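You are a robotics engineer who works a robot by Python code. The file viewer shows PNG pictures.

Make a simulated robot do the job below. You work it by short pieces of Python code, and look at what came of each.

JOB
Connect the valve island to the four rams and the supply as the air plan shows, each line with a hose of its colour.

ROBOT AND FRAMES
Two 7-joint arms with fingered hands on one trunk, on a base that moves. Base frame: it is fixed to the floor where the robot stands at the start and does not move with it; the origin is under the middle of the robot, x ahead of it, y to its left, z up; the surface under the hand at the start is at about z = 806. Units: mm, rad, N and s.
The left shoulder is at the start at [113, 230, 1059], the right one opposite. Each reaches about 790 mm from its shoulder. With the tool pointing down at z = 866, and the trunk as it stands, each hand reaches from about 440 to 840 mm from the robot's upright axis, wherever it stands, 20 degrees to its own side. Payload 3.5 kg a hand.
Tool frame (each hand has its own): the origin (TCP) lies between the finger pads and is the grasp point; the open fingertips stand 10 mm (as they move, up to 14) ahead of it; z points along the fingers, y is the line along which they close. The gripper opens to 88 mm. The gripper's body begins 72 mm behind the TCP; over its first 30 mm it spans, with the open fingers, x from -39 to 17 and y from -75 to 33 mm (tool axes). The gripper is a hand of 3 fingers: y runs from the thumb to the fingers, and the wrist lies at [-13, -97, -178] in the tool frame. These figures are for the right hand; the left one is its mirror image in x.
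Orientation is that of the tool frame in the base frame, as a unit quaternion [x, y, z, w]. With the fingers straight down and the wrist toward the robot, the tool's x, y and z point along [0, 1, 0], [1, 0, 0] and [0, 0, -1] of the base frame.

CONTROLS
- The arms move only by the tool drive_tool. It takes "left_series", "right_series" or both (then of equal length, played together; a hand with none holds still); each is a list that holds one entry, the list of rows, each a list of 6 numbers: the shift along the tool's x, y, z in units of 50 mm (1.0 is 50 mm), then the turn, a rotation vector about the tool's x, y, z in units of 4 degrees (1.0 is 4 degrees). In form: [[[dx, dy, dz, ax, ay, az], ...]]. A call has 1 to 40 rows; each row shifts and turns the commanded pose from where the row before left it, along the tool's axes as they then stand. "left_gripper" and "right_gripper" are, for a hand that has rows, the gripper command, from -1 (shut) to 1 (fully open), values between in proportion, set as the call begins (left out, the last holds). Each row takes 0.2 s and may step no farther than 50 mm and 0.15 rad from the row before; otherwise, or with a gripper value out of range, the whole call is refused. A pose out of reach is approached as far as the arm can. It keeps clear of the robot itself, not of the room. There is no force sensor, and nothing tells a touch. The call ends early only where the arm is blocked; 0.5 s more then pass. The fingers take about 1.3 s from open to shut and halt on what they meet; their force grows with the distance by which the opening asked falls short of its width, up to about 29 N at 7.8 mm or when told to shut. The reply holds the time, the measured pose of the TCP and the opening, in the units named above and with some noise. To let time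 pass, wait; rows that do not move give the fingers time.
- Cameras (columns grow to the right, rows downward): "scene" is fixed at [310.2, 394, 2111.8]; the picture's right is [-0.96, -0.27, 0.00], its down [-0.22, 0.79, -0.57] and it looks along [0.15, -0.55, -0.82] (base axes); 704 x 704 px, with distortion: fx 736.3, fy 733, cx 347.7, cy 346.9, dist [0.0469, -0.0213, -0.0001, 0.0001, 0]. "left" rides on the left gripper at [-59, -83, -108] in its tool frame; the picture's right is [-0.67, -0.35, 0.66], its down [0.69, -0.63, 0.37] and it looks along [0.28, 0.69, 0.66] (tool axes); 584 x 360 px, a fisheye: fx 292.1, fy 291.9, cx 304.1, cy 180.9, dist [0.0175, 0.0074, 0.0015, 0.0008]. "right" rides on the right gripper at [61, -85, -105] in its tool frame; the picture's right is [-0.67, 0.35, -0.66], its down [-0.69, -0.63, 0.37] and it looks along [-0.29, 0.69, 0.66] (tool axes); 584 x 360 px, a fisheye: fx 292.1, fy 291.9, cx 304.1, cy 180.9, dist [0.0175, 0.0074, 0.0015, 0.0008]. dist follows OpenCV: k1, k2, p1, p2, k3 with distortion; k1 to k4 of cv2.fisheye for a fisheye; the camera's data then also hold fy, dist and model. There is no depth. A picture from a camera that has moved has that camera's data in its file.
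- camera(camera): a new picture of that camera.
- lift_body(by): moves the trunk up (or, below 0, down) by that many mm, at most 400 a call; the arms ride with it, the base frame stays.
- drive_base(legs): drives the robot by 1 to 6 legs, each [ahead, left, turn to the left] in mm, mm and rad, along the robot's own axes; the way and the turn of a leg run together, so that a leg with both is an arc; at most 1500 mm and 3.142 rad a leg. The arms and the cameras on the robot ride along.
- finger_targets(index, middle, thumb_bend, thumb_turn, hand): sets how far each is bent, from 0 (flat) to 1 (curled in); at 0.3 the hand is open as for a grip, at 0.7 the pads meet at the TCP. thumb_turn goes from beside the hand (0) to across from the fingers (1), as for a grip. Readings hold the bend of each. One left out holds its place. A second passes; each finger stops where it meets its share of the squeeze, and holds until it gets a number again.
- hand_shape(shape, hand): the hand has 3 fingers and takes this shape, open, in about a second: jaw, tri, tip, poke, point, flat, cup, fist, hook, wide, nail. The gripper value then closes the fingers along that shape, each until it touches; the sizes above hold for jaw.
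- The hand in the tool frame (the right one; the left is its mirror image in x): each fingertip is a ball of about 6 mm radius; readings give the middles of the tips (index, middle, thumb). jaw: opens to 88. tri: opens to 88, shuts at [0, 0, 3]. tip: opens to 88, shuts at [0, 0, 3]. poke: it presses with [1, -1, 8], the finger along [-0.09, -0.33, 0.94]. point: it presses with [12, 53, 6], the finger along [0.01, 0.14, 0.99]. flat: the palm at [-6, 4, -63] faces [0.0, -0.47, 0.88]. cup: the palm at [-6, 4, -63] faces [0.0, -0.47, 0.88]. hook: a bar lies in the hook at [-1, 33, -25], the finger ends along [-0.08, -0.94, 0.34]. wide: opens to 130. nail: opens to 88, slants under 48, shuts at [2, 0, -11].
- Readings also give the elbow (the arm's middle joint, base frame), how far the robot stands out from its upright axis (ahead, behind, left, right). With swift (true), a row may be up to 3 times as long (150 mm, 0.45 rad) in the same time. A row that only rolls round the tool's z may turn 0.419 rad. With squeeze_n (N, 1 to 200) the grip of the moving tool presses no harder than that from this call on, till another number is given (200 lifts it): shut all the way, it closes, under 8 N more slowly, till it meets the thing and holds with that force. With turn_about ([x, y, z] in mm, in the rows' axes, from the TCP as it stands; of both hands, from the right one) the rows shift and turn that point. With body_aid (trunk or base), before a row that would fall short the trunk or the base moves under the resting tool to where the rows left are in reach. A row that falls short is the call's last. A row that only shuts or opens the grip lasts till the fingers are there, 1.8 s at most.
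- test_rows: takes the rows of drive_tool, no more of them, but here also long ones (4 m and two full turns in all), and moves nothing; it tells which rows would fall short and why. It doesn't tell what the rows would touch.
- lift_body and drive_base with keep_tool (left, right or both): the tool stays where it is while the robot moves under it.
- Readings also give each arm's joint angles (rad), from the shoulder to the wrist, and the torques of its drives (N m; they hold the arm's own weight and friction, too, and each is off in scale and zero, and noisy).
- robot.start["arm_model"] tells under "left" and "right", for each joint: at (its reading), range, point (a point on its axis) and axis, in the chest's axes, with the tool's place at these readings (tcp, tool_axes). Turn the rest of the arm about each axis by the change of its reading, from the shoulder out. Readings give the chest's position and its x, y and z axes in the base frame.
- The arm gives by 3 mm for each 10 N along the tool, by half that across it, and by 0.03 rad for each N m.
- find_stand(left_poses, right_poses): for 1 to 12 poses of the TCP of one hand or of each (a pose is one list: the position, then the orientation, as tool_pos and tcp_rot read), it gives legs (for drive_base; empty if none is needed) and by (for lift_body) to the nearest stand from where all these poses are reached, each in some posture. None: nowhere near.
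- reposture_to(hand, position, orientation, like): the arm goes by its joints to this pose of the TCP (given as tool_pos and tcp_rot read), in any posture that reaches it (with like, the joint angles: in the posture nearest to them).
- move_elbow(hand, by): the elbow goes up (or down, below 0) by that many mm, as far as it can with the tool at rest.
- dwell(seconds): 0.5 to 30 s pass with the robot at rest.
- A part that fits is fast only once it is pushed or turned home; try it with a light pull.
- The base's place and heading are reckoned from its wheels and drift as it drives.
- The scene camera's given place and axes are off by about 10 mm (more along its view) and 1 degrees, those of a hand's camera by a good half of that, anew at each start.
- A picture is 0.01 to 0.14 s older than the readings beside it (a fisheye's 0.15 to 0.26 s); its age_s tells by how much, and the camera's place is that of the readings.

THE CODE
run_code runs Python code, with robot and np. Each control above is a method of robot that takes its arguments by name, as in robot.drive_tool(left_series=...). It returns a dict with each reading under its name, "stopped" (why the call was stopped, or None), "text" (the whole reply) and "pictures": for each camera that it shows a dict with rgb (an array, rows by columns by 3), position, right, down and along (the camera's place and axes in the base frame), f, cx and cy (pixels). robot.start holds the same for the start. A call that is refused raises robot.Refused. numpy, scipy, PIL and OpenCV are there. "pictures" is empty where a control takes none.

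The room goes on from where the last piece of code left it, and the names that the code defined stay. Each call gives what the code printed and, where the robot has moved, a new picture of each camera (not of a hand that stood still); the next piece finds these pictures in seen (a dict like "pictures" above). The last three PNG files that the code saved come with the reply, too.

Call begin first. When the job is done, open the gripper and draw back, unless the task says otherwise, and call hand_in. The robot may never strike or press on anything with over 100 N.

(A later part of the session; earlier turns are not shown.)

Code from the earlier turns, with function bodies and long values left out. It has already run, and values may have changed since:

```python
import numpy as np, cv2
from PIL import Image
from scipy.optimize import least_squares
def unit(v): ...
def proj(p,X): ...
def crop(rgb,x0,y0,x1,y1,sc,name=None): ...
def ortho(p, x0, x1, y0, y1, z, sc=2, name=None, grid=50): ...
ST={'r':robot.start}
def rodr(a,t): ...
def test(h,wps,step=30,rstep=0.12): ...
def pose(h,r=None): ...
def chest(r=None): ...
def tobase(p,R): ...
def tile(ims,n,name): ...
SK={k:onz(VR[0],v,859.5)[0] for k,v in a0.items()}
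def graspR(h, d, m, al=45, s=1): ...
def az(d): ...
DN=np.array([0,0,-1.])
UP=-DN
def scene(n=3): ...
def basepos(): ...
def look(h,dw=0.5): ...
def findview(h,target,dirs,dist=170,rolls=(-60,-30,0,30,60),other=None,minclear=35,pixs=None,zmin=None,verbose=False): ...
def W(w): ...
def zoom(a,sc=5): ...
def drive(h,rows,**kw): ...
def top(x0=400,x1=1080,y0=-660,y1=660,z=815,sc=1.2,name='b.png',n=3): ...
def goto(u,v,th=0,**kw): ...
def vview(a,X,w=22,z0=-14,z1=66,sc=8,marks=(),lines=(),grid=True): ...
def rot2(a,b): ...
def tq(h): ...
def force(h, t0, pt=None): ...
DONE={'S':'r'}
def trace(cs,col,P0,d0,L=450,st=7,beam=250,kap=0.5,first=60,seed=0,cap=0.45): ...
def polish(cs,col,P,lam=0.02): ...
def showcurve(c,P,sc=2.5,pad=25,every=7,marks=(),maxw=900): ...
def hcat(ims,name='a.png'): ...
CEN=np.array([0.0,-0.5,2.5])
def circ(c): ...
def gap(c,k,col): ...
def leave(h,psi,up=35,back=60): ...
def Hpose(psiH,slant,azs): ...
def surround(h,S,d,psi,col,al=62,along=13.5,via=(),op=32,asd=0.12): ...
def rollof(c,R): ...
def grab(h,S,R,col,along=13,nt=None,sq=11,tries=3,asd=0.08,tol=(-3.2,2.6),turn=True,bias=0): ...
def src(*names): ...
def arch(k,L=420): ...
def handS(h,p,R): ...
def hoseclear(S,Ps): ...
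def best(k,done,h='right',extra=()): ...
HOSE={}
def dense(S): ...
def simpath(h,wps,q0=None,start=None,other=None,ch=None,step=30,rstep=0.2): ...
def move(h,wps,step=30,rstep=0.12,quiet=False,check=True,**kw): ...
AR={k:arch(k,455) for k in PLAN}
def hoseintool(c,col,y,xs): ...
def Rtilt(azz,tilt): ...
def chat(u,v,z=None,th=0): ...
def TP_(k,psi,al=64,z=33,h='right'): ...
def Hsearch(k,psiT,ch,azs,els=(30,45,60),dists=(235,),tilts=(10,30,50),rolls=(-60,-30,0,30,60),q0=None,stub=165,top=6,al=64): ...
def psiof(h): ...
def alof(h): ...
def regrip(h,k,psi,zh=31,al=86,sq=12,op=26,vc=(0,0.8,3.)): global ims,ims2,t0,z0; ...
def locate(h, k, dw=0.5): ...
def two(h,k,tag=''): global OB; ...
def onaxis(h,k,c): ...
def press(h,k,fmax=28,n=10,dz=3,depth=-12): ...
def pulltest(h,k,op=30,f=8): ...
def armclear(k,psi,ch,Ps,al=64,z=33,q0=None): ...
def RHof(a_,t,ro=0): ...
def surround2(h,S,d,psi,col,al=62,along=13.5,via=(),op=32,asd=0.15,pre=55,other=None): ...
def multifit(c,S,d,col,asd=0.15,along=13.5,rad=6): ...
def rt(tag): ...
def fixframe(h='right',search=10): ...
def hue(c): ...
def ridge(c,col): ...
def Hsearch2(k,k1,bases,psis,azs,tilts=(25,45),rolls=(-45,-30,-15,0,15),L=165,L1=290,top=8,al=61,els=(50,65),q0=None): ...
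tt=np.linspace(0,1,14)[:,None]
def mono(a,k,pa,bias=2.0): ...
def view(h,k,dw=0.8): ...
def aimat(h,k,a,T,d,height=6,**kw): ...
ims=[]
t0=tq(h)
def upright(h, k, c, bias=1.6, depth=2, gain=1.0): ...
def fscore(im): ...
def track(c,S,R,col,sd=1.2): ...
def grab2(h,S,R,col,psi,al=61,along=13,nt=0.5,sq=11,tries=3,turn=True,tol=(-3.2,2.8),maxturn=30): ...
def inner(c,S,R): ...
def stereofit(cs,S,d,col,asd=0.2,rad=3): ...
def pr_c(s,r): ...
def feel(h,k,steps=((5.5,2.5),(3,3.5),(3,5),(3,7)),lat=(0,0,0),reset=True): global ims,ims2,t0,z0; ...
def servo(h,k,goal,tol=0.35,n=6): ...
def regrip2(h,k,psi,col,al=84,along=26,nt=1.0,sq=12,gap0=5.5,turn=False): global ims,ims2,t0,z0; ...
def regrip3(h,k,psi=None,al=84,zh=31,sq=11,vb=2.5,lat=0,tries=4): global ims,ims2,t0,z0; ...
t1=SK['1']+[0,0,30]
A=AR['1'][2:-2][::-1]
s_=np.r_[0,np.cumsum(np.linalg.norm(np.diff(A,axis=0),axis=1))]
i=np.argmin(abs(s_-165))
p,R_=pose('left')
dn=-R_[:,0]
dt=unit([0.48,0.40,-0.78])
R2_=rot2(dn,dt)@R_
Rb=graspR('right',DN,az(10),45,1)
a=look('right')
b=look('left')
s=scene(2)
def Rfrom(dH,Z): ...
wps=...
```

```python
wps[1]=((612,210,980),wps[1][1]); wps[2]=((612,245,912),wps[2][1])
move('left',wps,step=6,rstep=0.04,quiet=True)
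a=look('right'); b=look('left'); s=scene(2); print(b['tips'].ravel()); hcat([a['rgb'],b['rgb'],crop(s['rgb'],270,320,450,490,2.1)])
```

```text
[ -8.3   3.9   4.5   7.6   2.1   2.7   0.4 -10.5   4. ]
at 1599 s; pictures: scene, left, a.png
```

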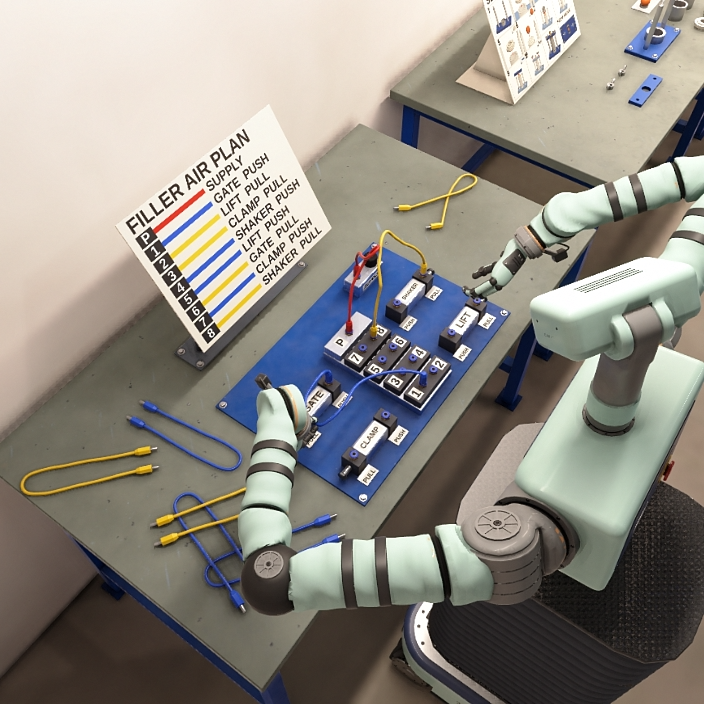

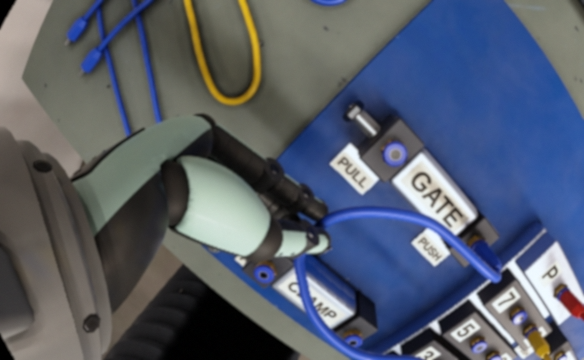

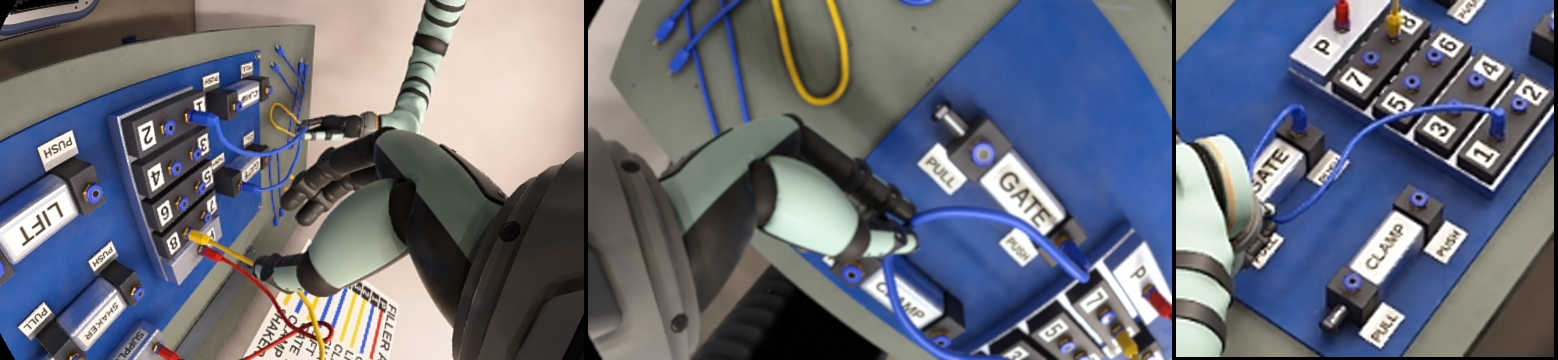

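```python
R_=Rfrom([0.9,-0.35,0.1],[-0.15,-0.6,-0.78])
wps=[((592,245,892),R_)]; print(simpath('left',wps)); move('left',wps,step=5,rstep=0.04,quiet=True)
drive('left',[[0]*6]*2,grip=W(34),squeeze_n=200); p,R_=pose('left')
move('left',[(p-30*R_[:,2],None),(p-90*R_[:,2]+[0,0,20],None)],step=10,quiet=True)
a=look('right'); b=look('left'); s=scene(2); hcat([a['rgb'],b['rgb'],crop(s['rgb'],270,320,450,490,2.1)])
```

```text
{'err': 0.0, 'margin': 0.64, 'env': 35.25, 'other': 323.39, 'hose': 235.86, 'q': array([ 1.49,  0.99, -1.49,  1.87, -2.11,  1.43, -1.13])}
at 1608 s; pictures: scene, left, a.png
```

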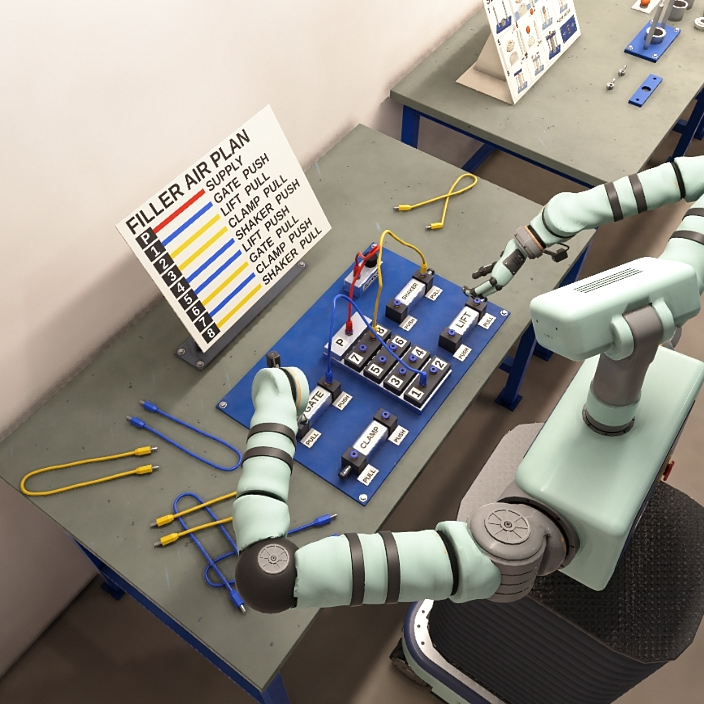

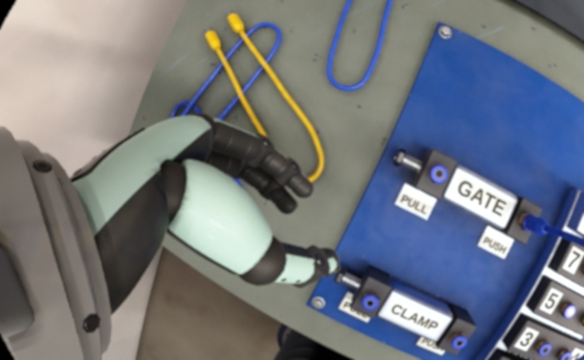

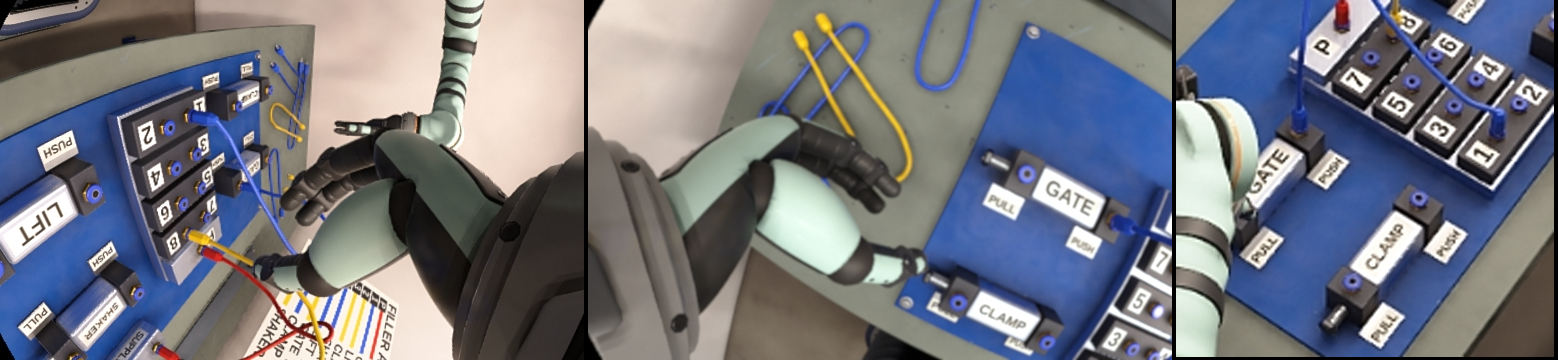

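```python
vl=findview('left',[640,50,980],[(-0.3,1,0.25),(-0.6,1,0.3),(0,1,0.3)],dist=330,verbose=True)
move('left',[((600,300,1020),None),vl[0][1:3]],step=20,quiet=True)
b=locate('left','x'); a=locate('right','x'); s=scene(3)
P=trace([a,b,s],'b',SK['Gs']+[0,0,32],UP,L=450,first=30,kap=0.7); P=polish([a,b,s],'b',P); print(P[::4].round(0).tolist(),P[-1]-SK['1'])
hcat([showcurve(c_,P,maxw=550) for c_ in (a,b,s)])
```

```text
2.77 [ 646.91  241.62 1042.83] [ 1.65  1.28 -1.8   1.77 -2.34 -0.67 -2.03] (np.float64(156.96909334558103), np.float64(344.28541060274785), 0, 0)
2.77 [628.78 251.46 981.73] [ 1.55  1.23 -1.9   1.73 -2.16 -0.67 -1.28] (np.float64(111.51050255709866), np.float64(363.2737612924997), 0, -60)
2.77 [ 645.78  249.39 1010.39] [ 1.63  1.23 -1.9   1.71 -2.19 -0.71 -1.66] (np.float64(127.97539380999316), np.float64(358.85097071689813), 0, -30)
2.71 [ 604.7   218.26 1085.62] [ 1.1   1.31 -0.93  2.05 -0.6   0.49  0.83] (np.float64(189.26108757791098), np.float64(293.72937084853123), 0, 60)
[[666.0, 116.0, 890.0], [668.0, 115.0, 918.0], [669.0, 110.0, 946.0], [665.0, 112.0, 973.0], [662.0, 116.0, 1000.0], [656.0, 131.0, 1022.0], [647.0, 150.0, 1040.0], [635.0, 175.0, 1041.0], [625.0, 198.0, 1034.0], [612.0, 224.0, 1030.0], [603.0, 244.0, 1046.0], [591.0, 268.0, 1047.0], [580.0, 294.0, 1041.0], [568.0, 320.0, 1046.0], [556.0, 343.0, 1051.0], [543.0, 355.0, 1070.0], [533.0, 364.0, 1095.0]] [ 26.87 352.49 233.58]
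at 1614 s; pictures: scene, left, a.png
```

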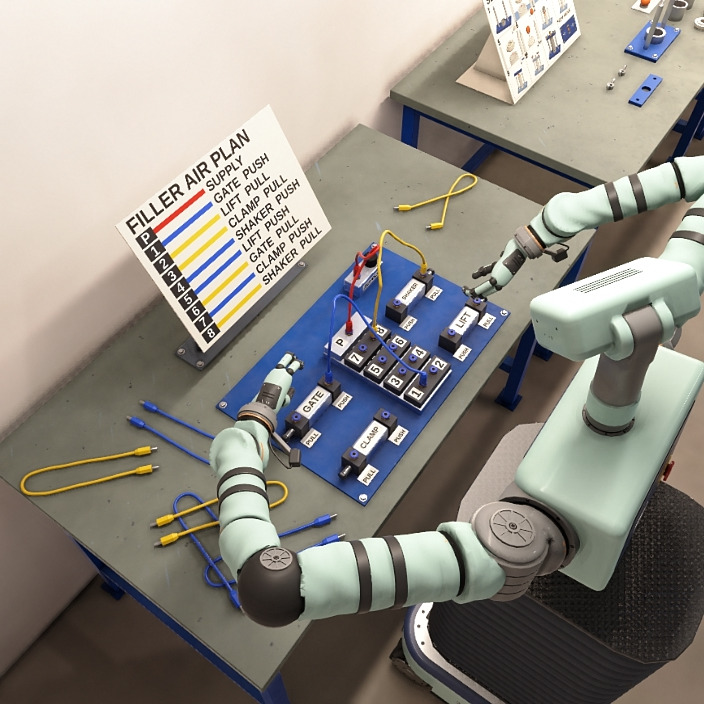

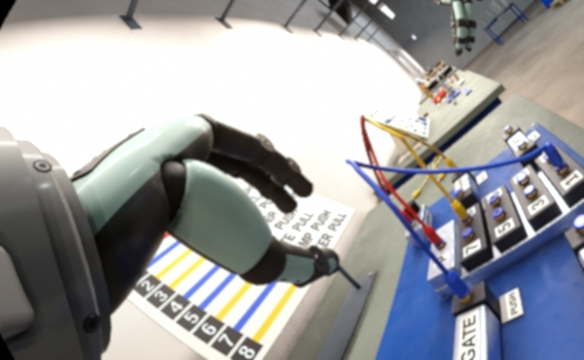

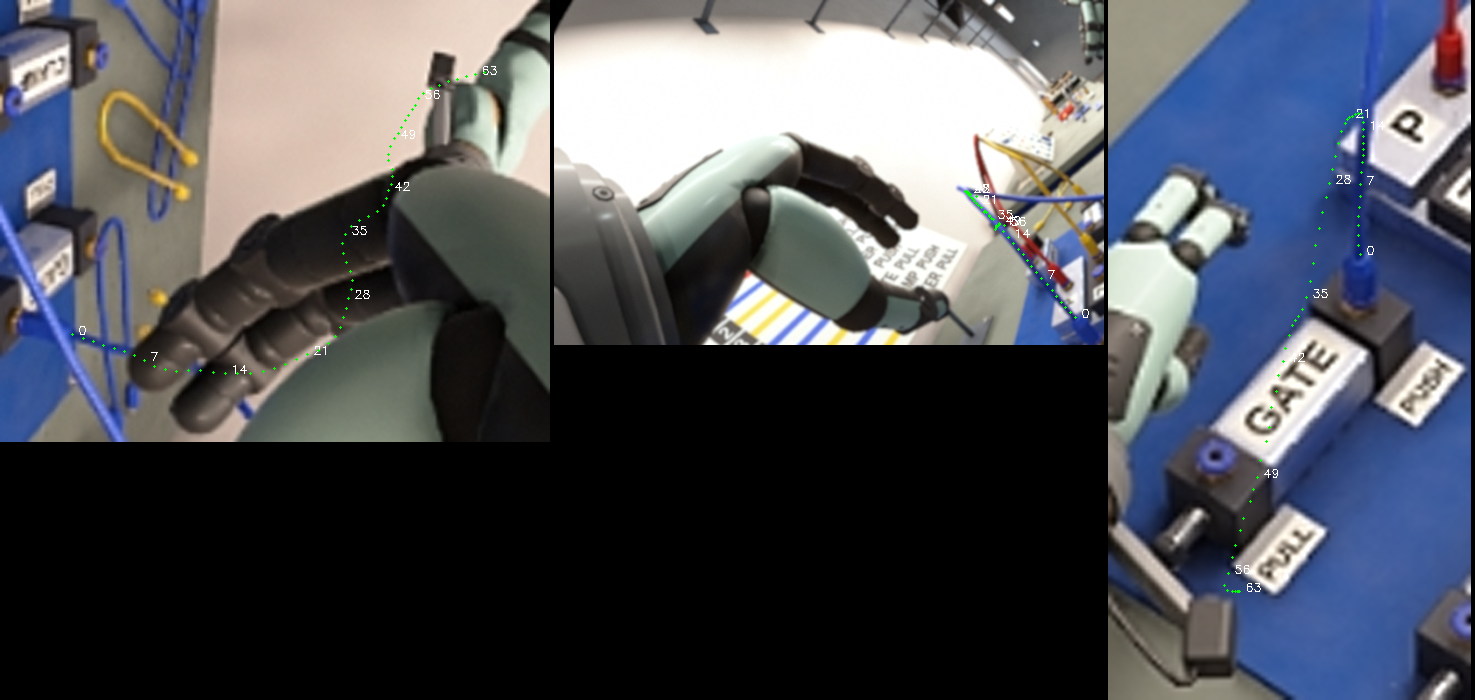

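```python
code='''
from scipy.interpolate import CubicSpline
def fit3d(cs,polys,Pinit,L=455,nc=9,fix=(True,True)):
    Pinit=np.asarray(Pinit,float); s0=np.r_[0,np.cumsum(np.linalg.norm(np.diff(Pinit,axis=0),axis=1))]; tc=np.linspace(0,1,nc+2)
    C0=np.c_[[np.interp(tc*s0[-1],s0,Pinit[:,i]) for i in range(3)]].T; t=np.linspace(0,1,90)
    def curve(x):
        C=C0+x.reshape(-1,3)
        if fix[0]: C[0]=C0[0]
        if fix[1]: C[-1]=C0[-1]
        return CubicSpline(tc,C,bc_type='natural')(t)
    def dseg(q,U):
        A=U[:-1]; B=U[1:]-A; w=np.clip(((q[:,None]-A)*B).sum(2)/np.maximum((B*B).sum(1),1e-9),0,1); return np.linalg.norm(q[:,None]-A-w[...,None]*B,axis=2).min(1)
    def res(x):
        P=curve(x); out=[dseg(np.asarray(q,float),proj(c,P)) for c,q in zip(cs,polys)]
        l=np.linalg.norm(np.diff(P,axis=0),axis=1); out.append((l-L/89)*1.5); out.append((np.diff(P,2,axis=0)*0.7).ravel()); out.append(x/300)
        return np.concatenate(out)
    r=least_squares(res,np.zeros(C0.size),x_scale=10,max_nfev=60); P=curve(r.x); n=sum(len(q) for q in polys); print('fit3d rms px %.1f length %.0f'%(np.sqrt((r.fun[:n]**2).mean()),np.linalg.norm(np.diff(P,axis=0),axis=1).sum()))
    return P
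'''
open('lib55.py','w').write(code); exec(code)
ps=[(330,355),(331,340),(332,305),(337,295),(345,296),(358,318),(375,342),(392,358),(408,370)]
pl=[(420,238),(385,198),(360,172),(348,161),(365,166),(400,170),(450,170),(500,164),(530,156)]
P=fit3d([s,b],[ps,pl],[SK['Gs']+[0,0,30],(668,105,1000),(665,60,1055),(620,20,980),(560,12,915),SK['1']+[0,0,30]]); print(P[::5].round(0).tolist())
hcat([showcurve(c_,P,maxw=550) for c_ in (a,b,s)])
```

```text
fit3d rms px 1.3 length 458
[[667.0, 116.0, 890.0], [667.0, 110.0, 915.0], [669.0, 105.0, 940.0], [672.0, 100.0, 965.0], [671.0, 97.0, 991.0], [670.0, 92.0, 1016.0], [680.0, 79.0, 1035.0], [693.0, 58.0, 1042.0], [694.0, 36.0, 1033.0], [685.0, 22.0, 1014.0], [670.0, 22.0, 993.0], [652.0, 29.0, 976.0], [631.0, 35.0, 962.0], [609.0, 37.0, 949.0], [587.0, 37.0, 935.0], [566.0, 36.0, 921.0], [544.0, 32.0, 908.0], [523.0, 22.0, 898.0]]
at 1614 s; pictures: a.png
```

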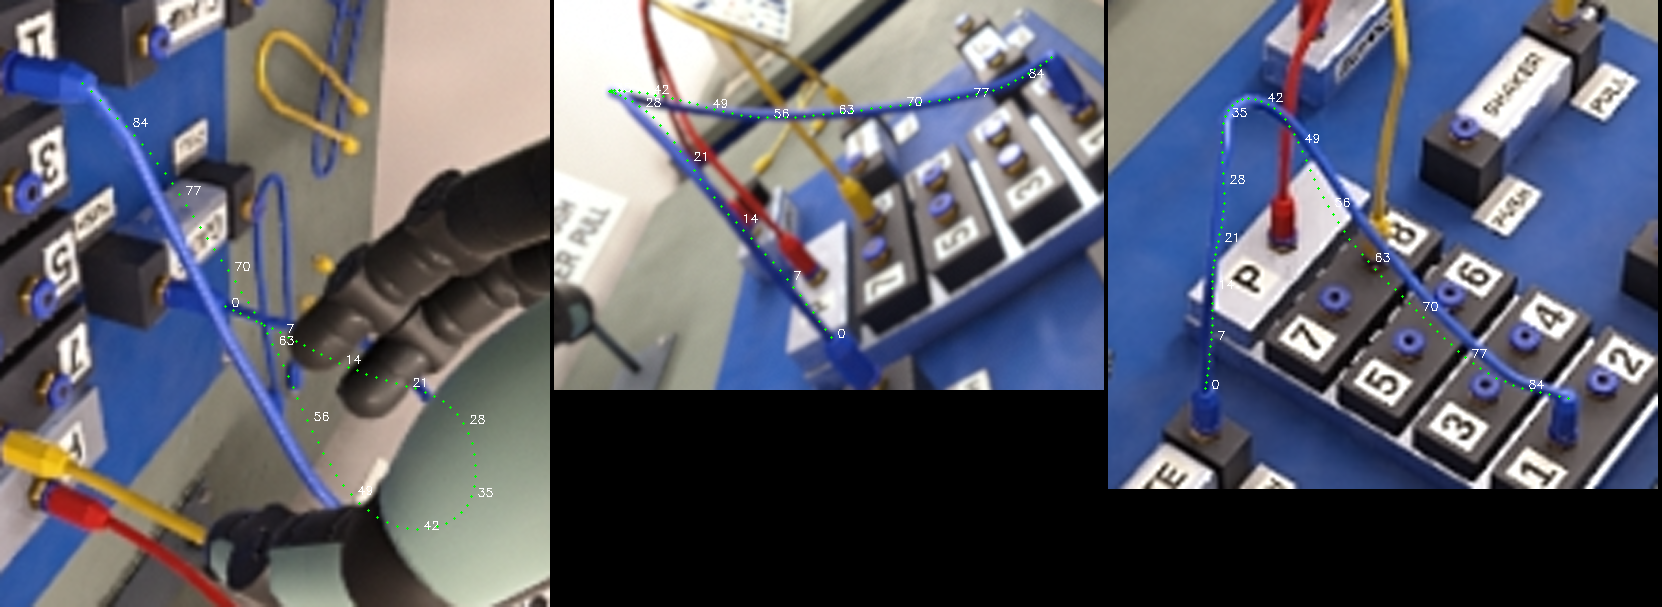

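```python
HOSE['1']=P+[0,-6,0]
h='right'; k='1'; OB=None
Rv=graspR(h,DN,az(15),75,1); pg=SK[k]+[0,0,16]+2*az(55)-Rv@CEN
wps=[((470,-50,960),Rv),(pg-45*az(15)+[0,0,25],Rv),(pg-20*az(15)+[0,0,5],Rv)]; print(simpath(h,wps),test(h,wps)[:150])
for ps_ in (15,40,60):
    R_=graspR(h,DN,az(ps_),75,1); print(ps_,simpath(h,wps+[(pg,Rv),(SK[k]+[0,0,16]-R_@CEN,R_)]))
```

```text
{'err': 0.03, 'margin': 0.06, 'env': 30.14, 'other': 261.55, 'hose': 11.89, 'q': array([ 0.86,  1.18, -0.96,  2.25,  1.75, -1.02, -0.53])} every row is in reach
right fingertips at the last pose, as now bent (base frame): [[351.0, -408.0, 880.0], [364.0, -409.0, 884.0], [353.0, -451.0, 88
15 {'err': 0.03, 'margin': 0.06, 'env': 24.95, 'other': 248.34, 'hose': 7.98, 'q': array([ 0.88,  1.13, -0.96,  2.17,  1.77, -1.04, -0.57])}
40 {'err': 0.03, 'margin': 0.06, 'env': 24.95, 'other': 248.34, 'hose': 7.98, 'q': array([ 0.95,  1.05, -0.97,  2.  ,  2.18, -1.32, -1.04])}
60 {'err': 0.03, 'margin': 0.06, 'env': 24.95, 'other': 232.5, 'hose': 7.98, 'q': array([ 1.03,  0.97, -1.01,  1.87,  2.4 , -1.6 , -1.27])}
at 1614 s; pictures: scene
```

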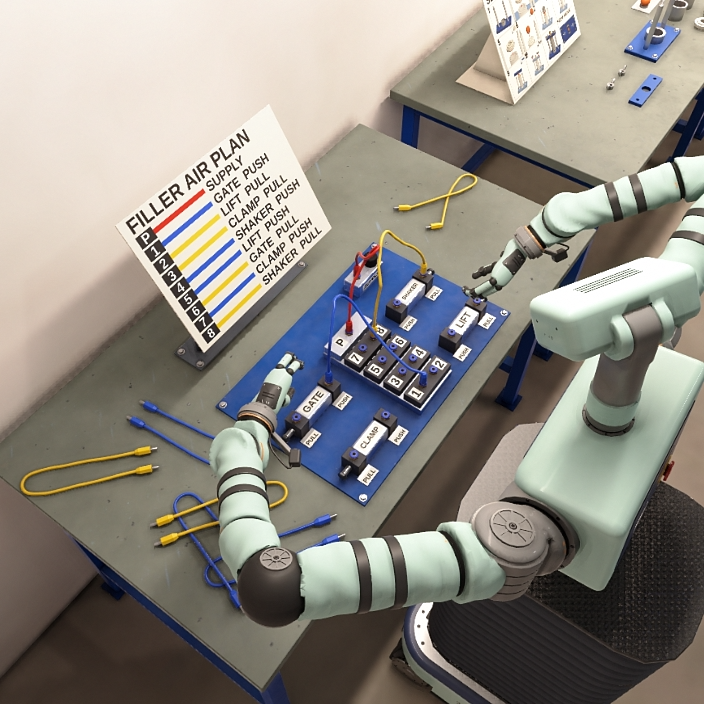

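```python
move(h,wps,step=15,quiet=True,grip=W(28))
c,F=regrip3(h,k,psi=15,al=75,zh=16,sq=9,vb=2); b0=look('left'); s0=scene(2); i0=zoom(c,4)
def turnabout(h,k,deg,c):
    C=c['fp']+c['fR']@circ(c)+pose(h)[0]-c['fp']; p,R=pose(h); n=int(np.ceil(abs(deg)/5))
    move(h,[(C+rodr(UP,np.radians(deg*i/n))@(p-C),rodr(UP,np.radians(deg*i/n))@R) for i in range(1,n+1)],step=4,rstep=0.05,quiet=True)
turnabout(h,k,20,c); c=locate(h,k); print(c['tips'].ravel(),force(h,t0),tq(h)-t0); b1=look('left'); s1=scene(2)
hcat([i0,zoom(c,4)]); Image.fromarray(np.hstack([crop(x['rgb'],330,100,584,300,3) for x in (b0,b1)])).save('b.png')
```

```text
shut dp [ 0.   0.  -0.1] F [-0.2 -0.  -0.1] [  7.2   6.5   3.7  -8.7   5.5   3.5   0.5 -14.3   2.5]
[  6.5   7.    4.6  -7.1   3.1   1.9  -0.7 -13.5   2.3] [ 1.18  2.95 -0.9 ] [ 0.52  0.79 -0.65 -0.09  0.01 -0.49  0.08]
at 1627 s; pictures: scene, right, a.png, b.png
```

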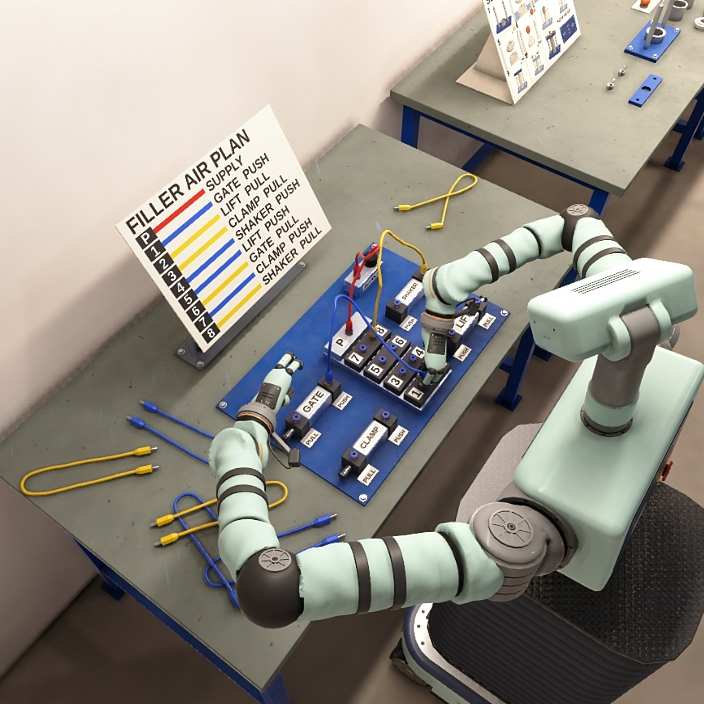

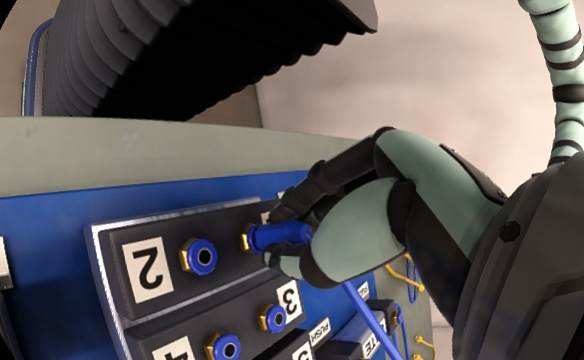

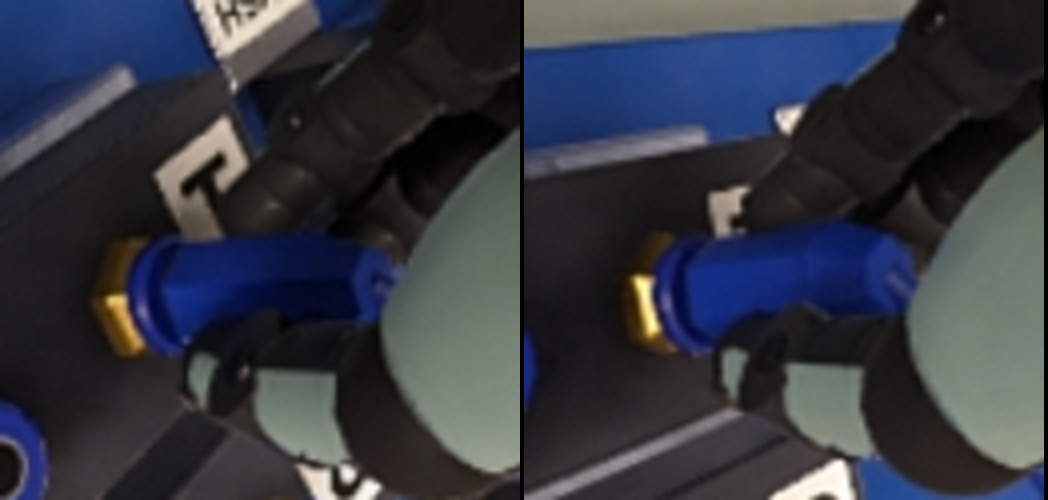

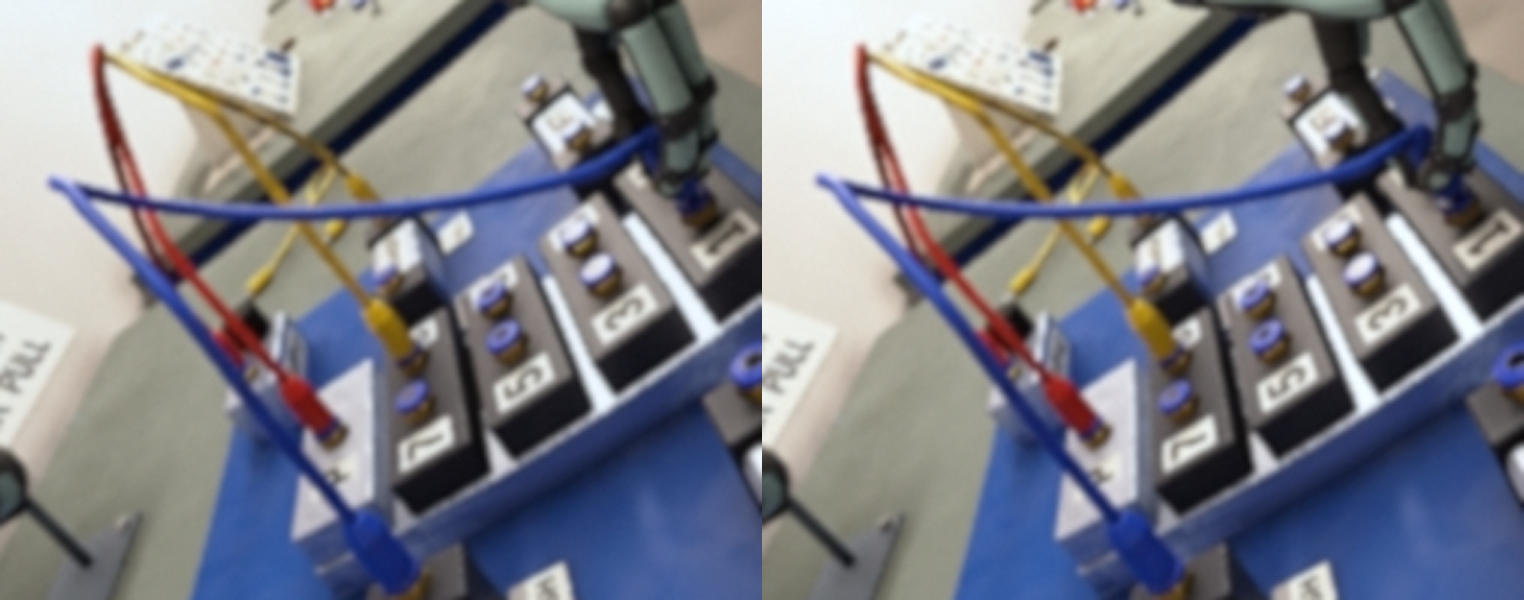

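```python
drive(h,[[0]*6]*2,grip=W(28),squeeze_n=200); c=locate(h,k); hcat([vview(c,SK[k],z1=48,w=16,sc=8)])
p,R_=pose(h); m=az(35); move(h,[(p-25*m+[0,0,8],None),(p-45*m+[0,0,40],None),((480,-110,1000),graspR(h,DN,az(0),70,1))],step=12,quiet=True)
top(430,1080,230,660,808,1.6)
```

```text
at 1633 s; pictures: scene, right, a.png, b.png
```

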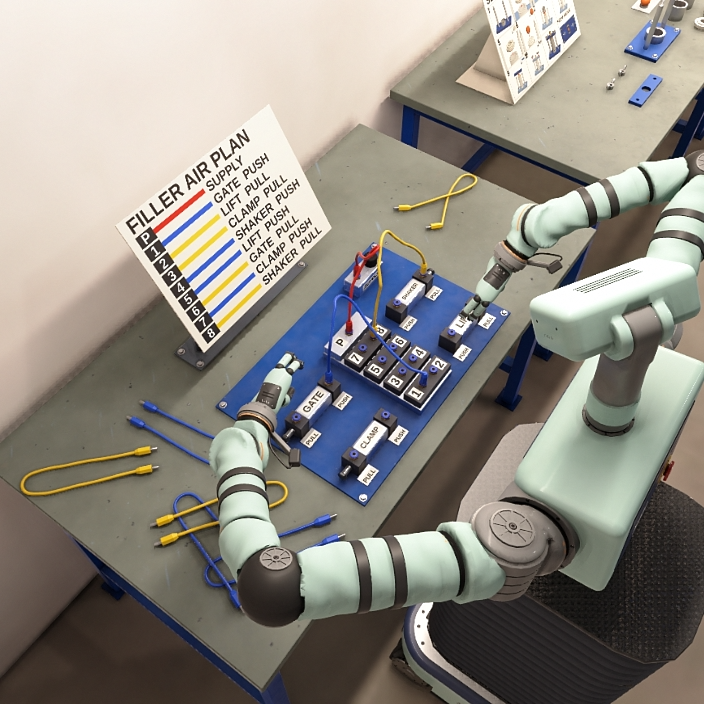

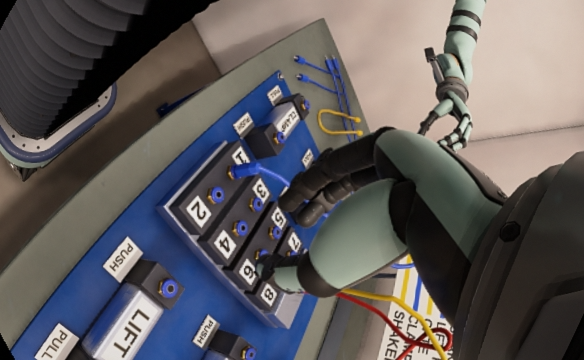

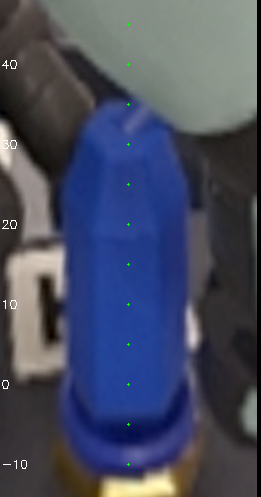

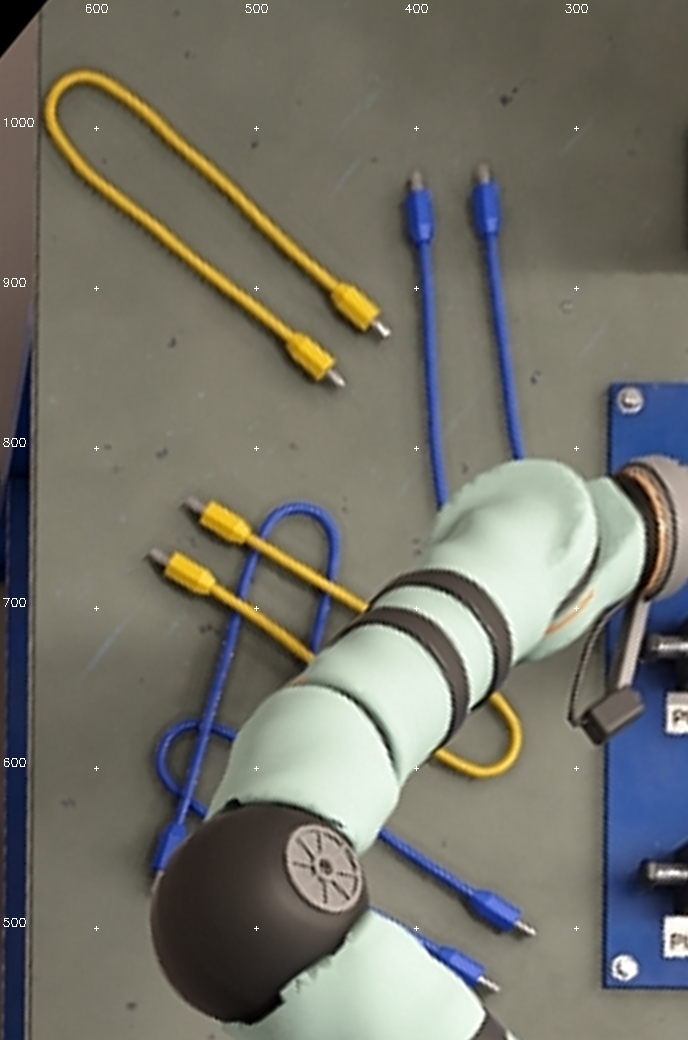

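```python
vr=findview('right',SK['1']+[30,0,10],[(-0.5,-1,0.28),(-0.8,-1,0.28),(-0.2,-1,0.35)],dist=200,minclear=25,verbose=True)
for v in vr[:4]:
    w=simpath('right',[v[1:3]]); print(w)
    if w['err']<2 and w['env']>15 and w['hose']>10: move('right',[v[1:3]],step=15,quiet=True); break
c=locate('right','x',0.8); print(c['position'])
hcat([vview(c,SK[k_],z1=40,z0=-16,w=13,sc=9) for k_ in ('1','2','8','P','Gs')])
```

```text
2.39 [564.13 -55.14 926.03] [ 0.11  0.9  -0.17  2.    2.33 -0.77 -1.45] (np.float64(39.05044065895603), np.float64(276.3361604085528), 0, -30)
2.37 [595.14 -49.95 939.91] [ 0.31  1.05 -0.32  2.    2.19 -0.74 -1.71] (np.float64(44.92866196269786), np.float64(257.7078435959685), 2, -60)
2.29 [541.4  -37.82 947.3 ] [ 0.07  0.91 -0.15  2.14  2.25 -0.79 -1.84] (np.float64(52.00215655177563), np.float64(269.44646101739175), 0, -60)
2.2 [583.28 -84.12 895.2 ] [ 0.18  1.13 -0.37  2.05  1.9  -0.39 -1.11] (np.float64(28.072426374374757), np.float64(300.1144679494099), 0, -30)
{'err': 0.03, 'margin': 0.14, 'env': 54.34, 'other': 276.34, 'hose': 57.83, 'q': array([ 0.13,  0.97, -0.23,  2.  ,  2.42, -0.69, -1.55])}
[ 449.03 -160.91  919.43]
at 1636 s; pictures: scene, right, a.png
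```

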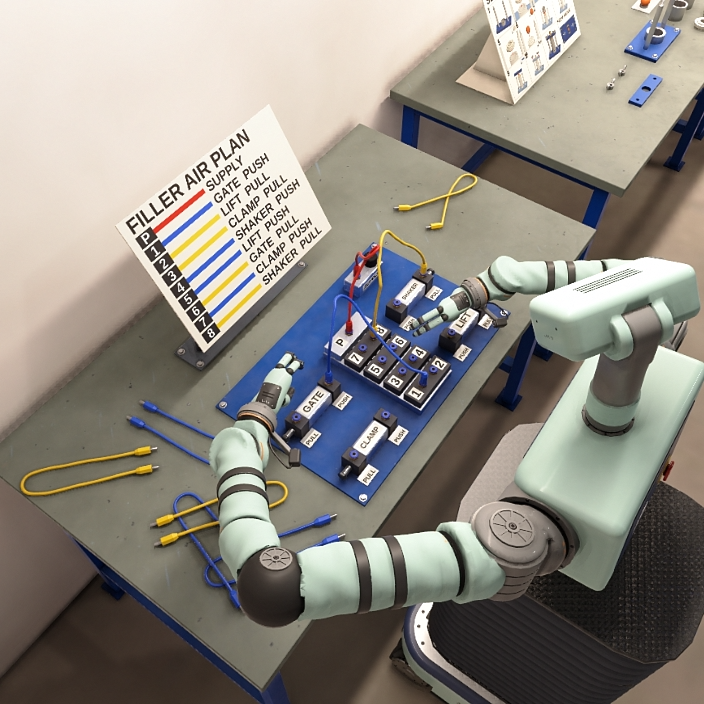

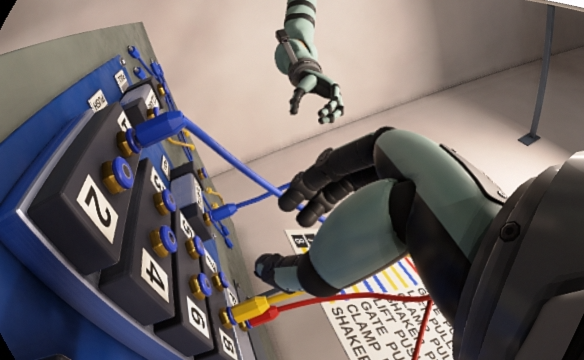

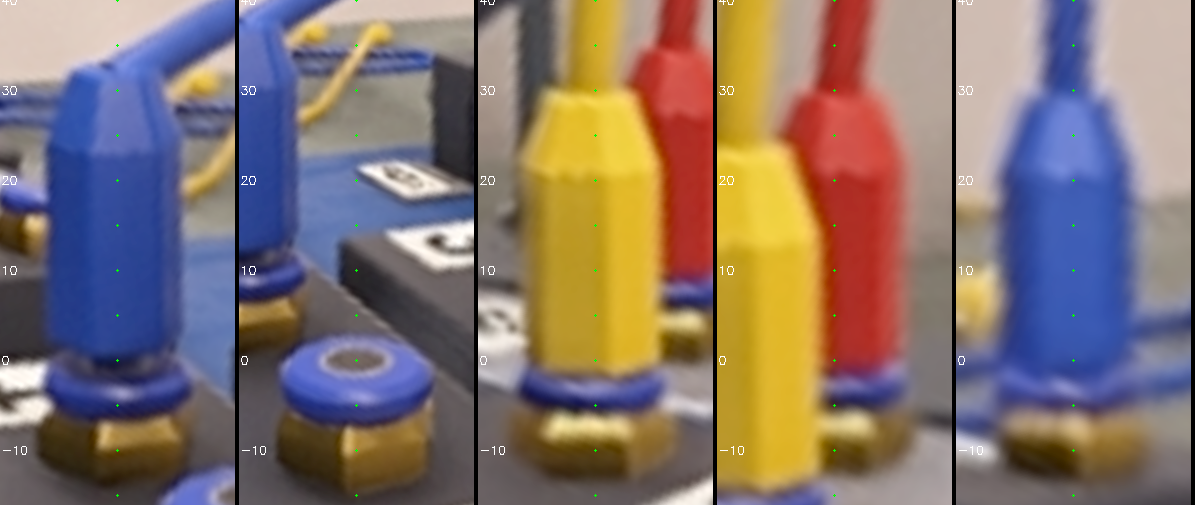

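```python
Rv=graspR(h,DN,az(15),84,1); pg=SK[k]+[0,0,31]+2*az(55)-Rv@CEN
wps=[((520,-70,950),None),((478,-15,935),Rv),(pg-18*az(15)+[0,0,5],Rv)]; print(simpath(h,wps)); move(h,wps,step=15,quiet=True,grip=W(28))
c,F=regrip3(h,k,psi=15,al=84,zh=31,sq=13,vb=2.2)
c,F=press(h,k,fmax=32,n=9,depth=-10); tile(ims,len(ims),'a.png')
```

```text
{'err': 0.0, 'margin': 0.26, 'env': 45.19, 'other': 245.42, 'hose': 9.77, 'q': array([ 0.86,  1.09, -0.84,  2.16,  1.98, -1.29, -0.43])}
shut dp [-0.13  0.06  0.4 ] F [0.7 1.  0.5] [  7.2   6.5   2.6  -7.3   4.4   4.4  -0.9 -12.2   3.2]
press ['-0.4/7N(-0,-0)', '-2.0/10N(0,-0)', '-4.2/12N(1,-1)', '-5.1/19N(1,-2)', '-5.3/24N(2,-2)', '-7.4/30N(1,-2)', '-11.6/21N(1,-0)']
pressed dp [  2.3   -0.75 -11.6 ] F [ 1.1 -0.6 20.7] [  7.5   6.9   4.6  -7.8   2.    2.1  -3.1 -11.3   2.5]
at 1654 s; pictures: scene, right, a.png
```

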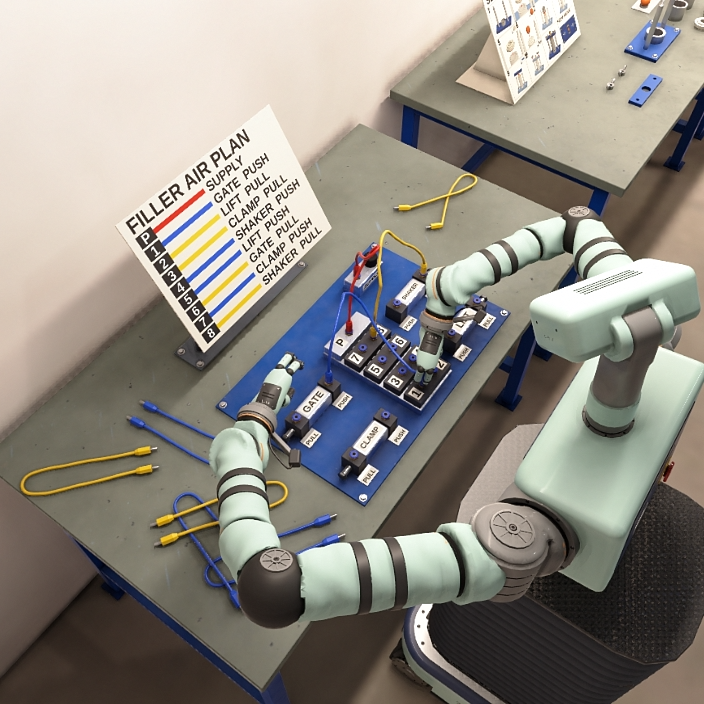

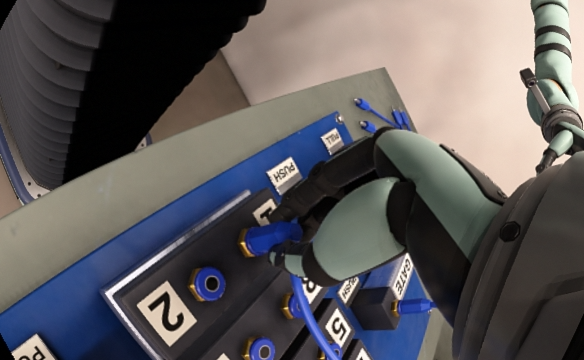

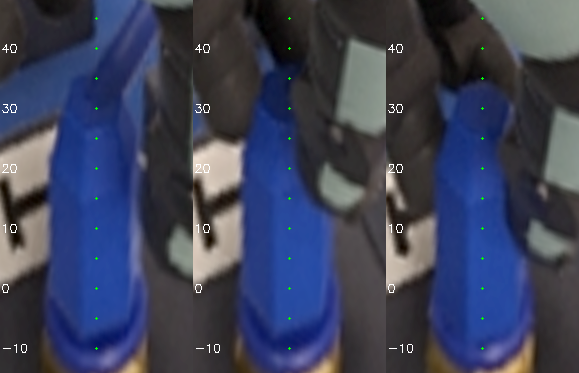

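```python
c,F=pulltest(h,k,f=9)
p,R_=pose(h); m=az(15); move(h,[(p-25*m+[0,0,8],None),(p-45*m+[0,0,40],None),((500,-70,960),None),vr[0][1:3]],step=12,quiet=True,check='soft')
c=locate('right','x',0.8); hcat([vview(c,SK[k_],z1=40,z0=-16,w=13,sc=9) for k_ in ('1','2','8','P','Gs')])
```

```text
pull ['-3.3N', '1.2/-6.8N', '2.3/-7.7N']
pull dp [ 1.19  0.23 -6.  ] F [ 3.4  1.8 -8.2] [  7.9   6.5   5.7  -6.8   1.9   4.3  -2.4 -10.7   2.7]
open dp [ 0.71 -1.34 -8.1 ] F [-0.   0.4 -0.5] [  7.4  20.8   3.6  -6.9  20.5   2.4  -0.4 -21.9   2.3]
at 1669 s; pictures: scene, right, a.png
```

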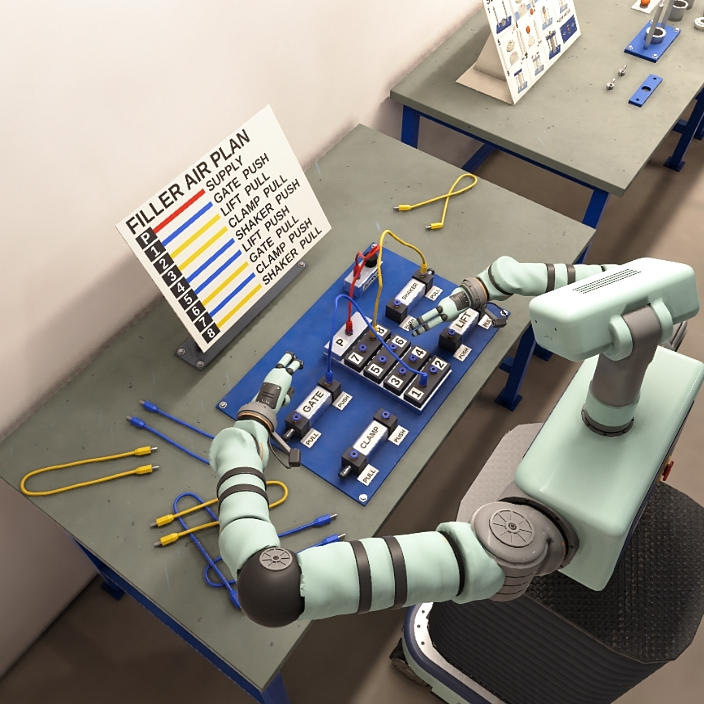

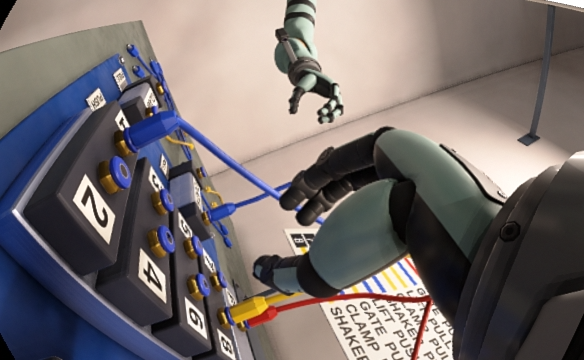

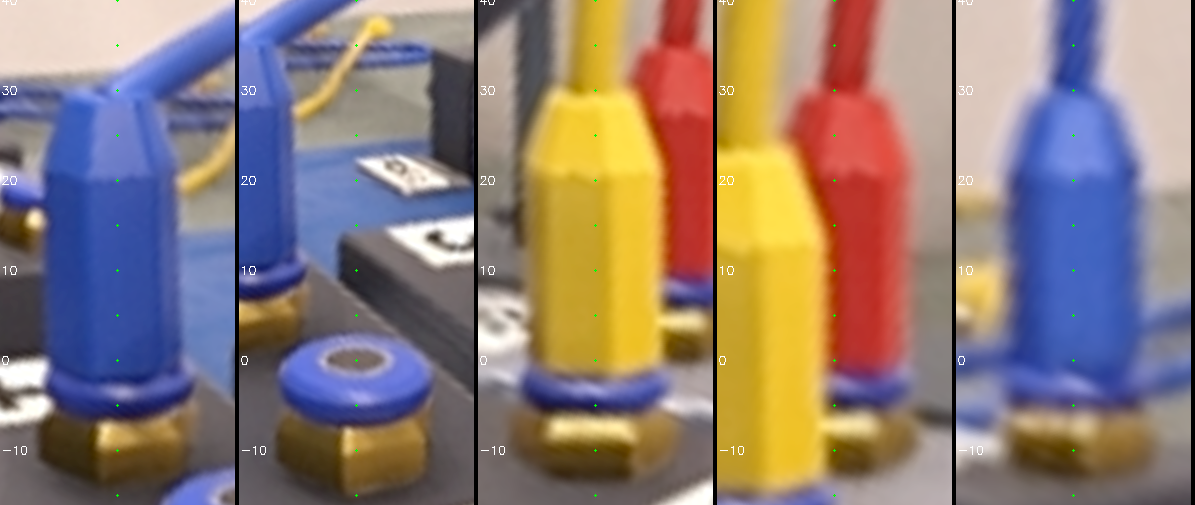

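```python
def toP(p,R): 
    P_,O_=tobase(np.asarray(p,float),R); return list(P_)+list(O_)
Rg=graspR('right',az(180),DN,0,1)
for poses in ([toP((915,397,810),Rg),toP((915,397,900),Rg)],):
    r=robot.find_stand(right_poses=poses); print({k:v for k,v in r.items() if k in('legs','by','text')})
print(basepos(),chest(),ST['r']['stands out'] if 'stands out' in ST['r'] else None, ST['r'].get('trunk travel left (down, up)'))
print(robot.start['text'][:1200] if 'text' in robot.start else robot.start.keys())
```

```text
{'text': 'legs: [[150.0, 225.0, 0.0], [0.0, 0.0, 0.524]]\nby: -100.0', 'legs': [[150.0, 225.0, 0.0], [0.0, 0.0, 0.524]], 'by': -100.0}
(array([126.51, 130.63]), np.float64(0.3741808698978984)) (array([ 138.28,  128.8 , 1156.1 ]), array([[ 0.99, -0.  ,  0.13],
       [ 0.  ,  1.  ,  0.  ],
       [-0.13,  0.  ,  0.99]])) [544.0, 260.0, 531.0, 572.0] [-233.0, 221.0]
clock: 0.0
left_tool_pos: [495.1, -21.8, 1156.6]
left_tcp_rot: [0.708, 0.707, 0.0, -0.001]
left_grip_width: 87.7
left_shape: jaw
left_bend: [0.3, 0.3, 0.3, 0.97]
left_fingertips: [[-5.2, 49.7, 1.6], [8.7, 50.0, 3.4], [0.3, -50.0, 0.4]]
left_joint angles: [2.595, 0.77, -1.431, 1.546, 2.337, -1.932, 1.963]
left_joint torques: [10.52, 3.44, 3.4, -2.45, -0.41, 0.0, 0.06]
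left_elbow: [323.1, 262.3, 1274.7]
right_tool_pos: [384.6, -409.0, 1156.5]
right_tcp_rot: [0.707, 0.707, 0.0, -0.001]
right_grip_width: 87.7
right_shape: jaw
right_bend: [0.3, 0.3, 0.3, 0.97]
right_fingertips: [[5.3, 49.2, 2.5], [-8.8, 49.9, 2.7], [-0.5, -50.1, 1.5]]
right_joint angles: [1.124, 2.56, -0.466, 1.885, 2.784, -1.419, 0.543]
right_joint torques: [1.23, 5.3, 3.68, -3.56, 0.01, 0.28, 0.02]
right_elbow: [17.5, -437.0, 1234.7]
trunk travel left (down, up): [-125.0, 330.0]
robot x, y, heading: [-0.6, -0.2, 0.002]
stands out: [560.0, 238.0, 318.0, 507.0]
chest position: [57.9, -3.1, 1038.9]
chest axes: [[0.9587, 0.0004, -0.2844], [0.0, 1.0, 0.0013], [0.2844, -0.0013, 0.9587]]
at 1669 s; pictures: scene
```

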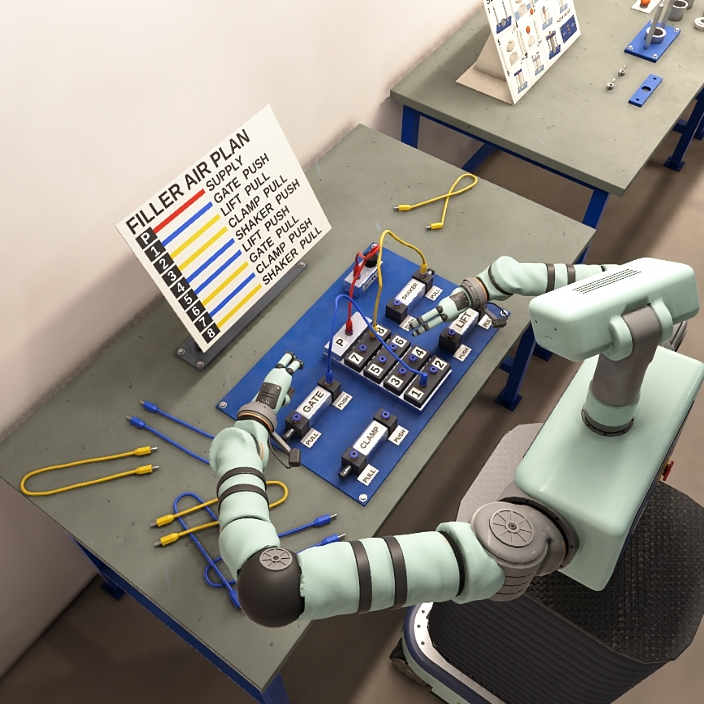

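```python
Rg=graspR('right',az(165),DN,0,1)
move('right',[((530,-90,980),None),((520,-130,1060),Rg)],step=20,quiet=True)
move('left',[((620,330,1100),None)],step=20,quiet=True)
goto(110,420,0)
move('left',[((560,760,1100),None)],step=30,quiet=True)
move('right',[((560,400,1000),Rg),((600,490,905),Rg)],step=25,quiet=True,grip=W(16))
a=look('right'); ortho(a,470,800,400,620,809,3.2,'b.png',50)
```

```text
base (array([109.99, 417.22]), np.float64(0.25958931087173365)) None
at 1682 s; pictures: scene, right, left, b.png
```

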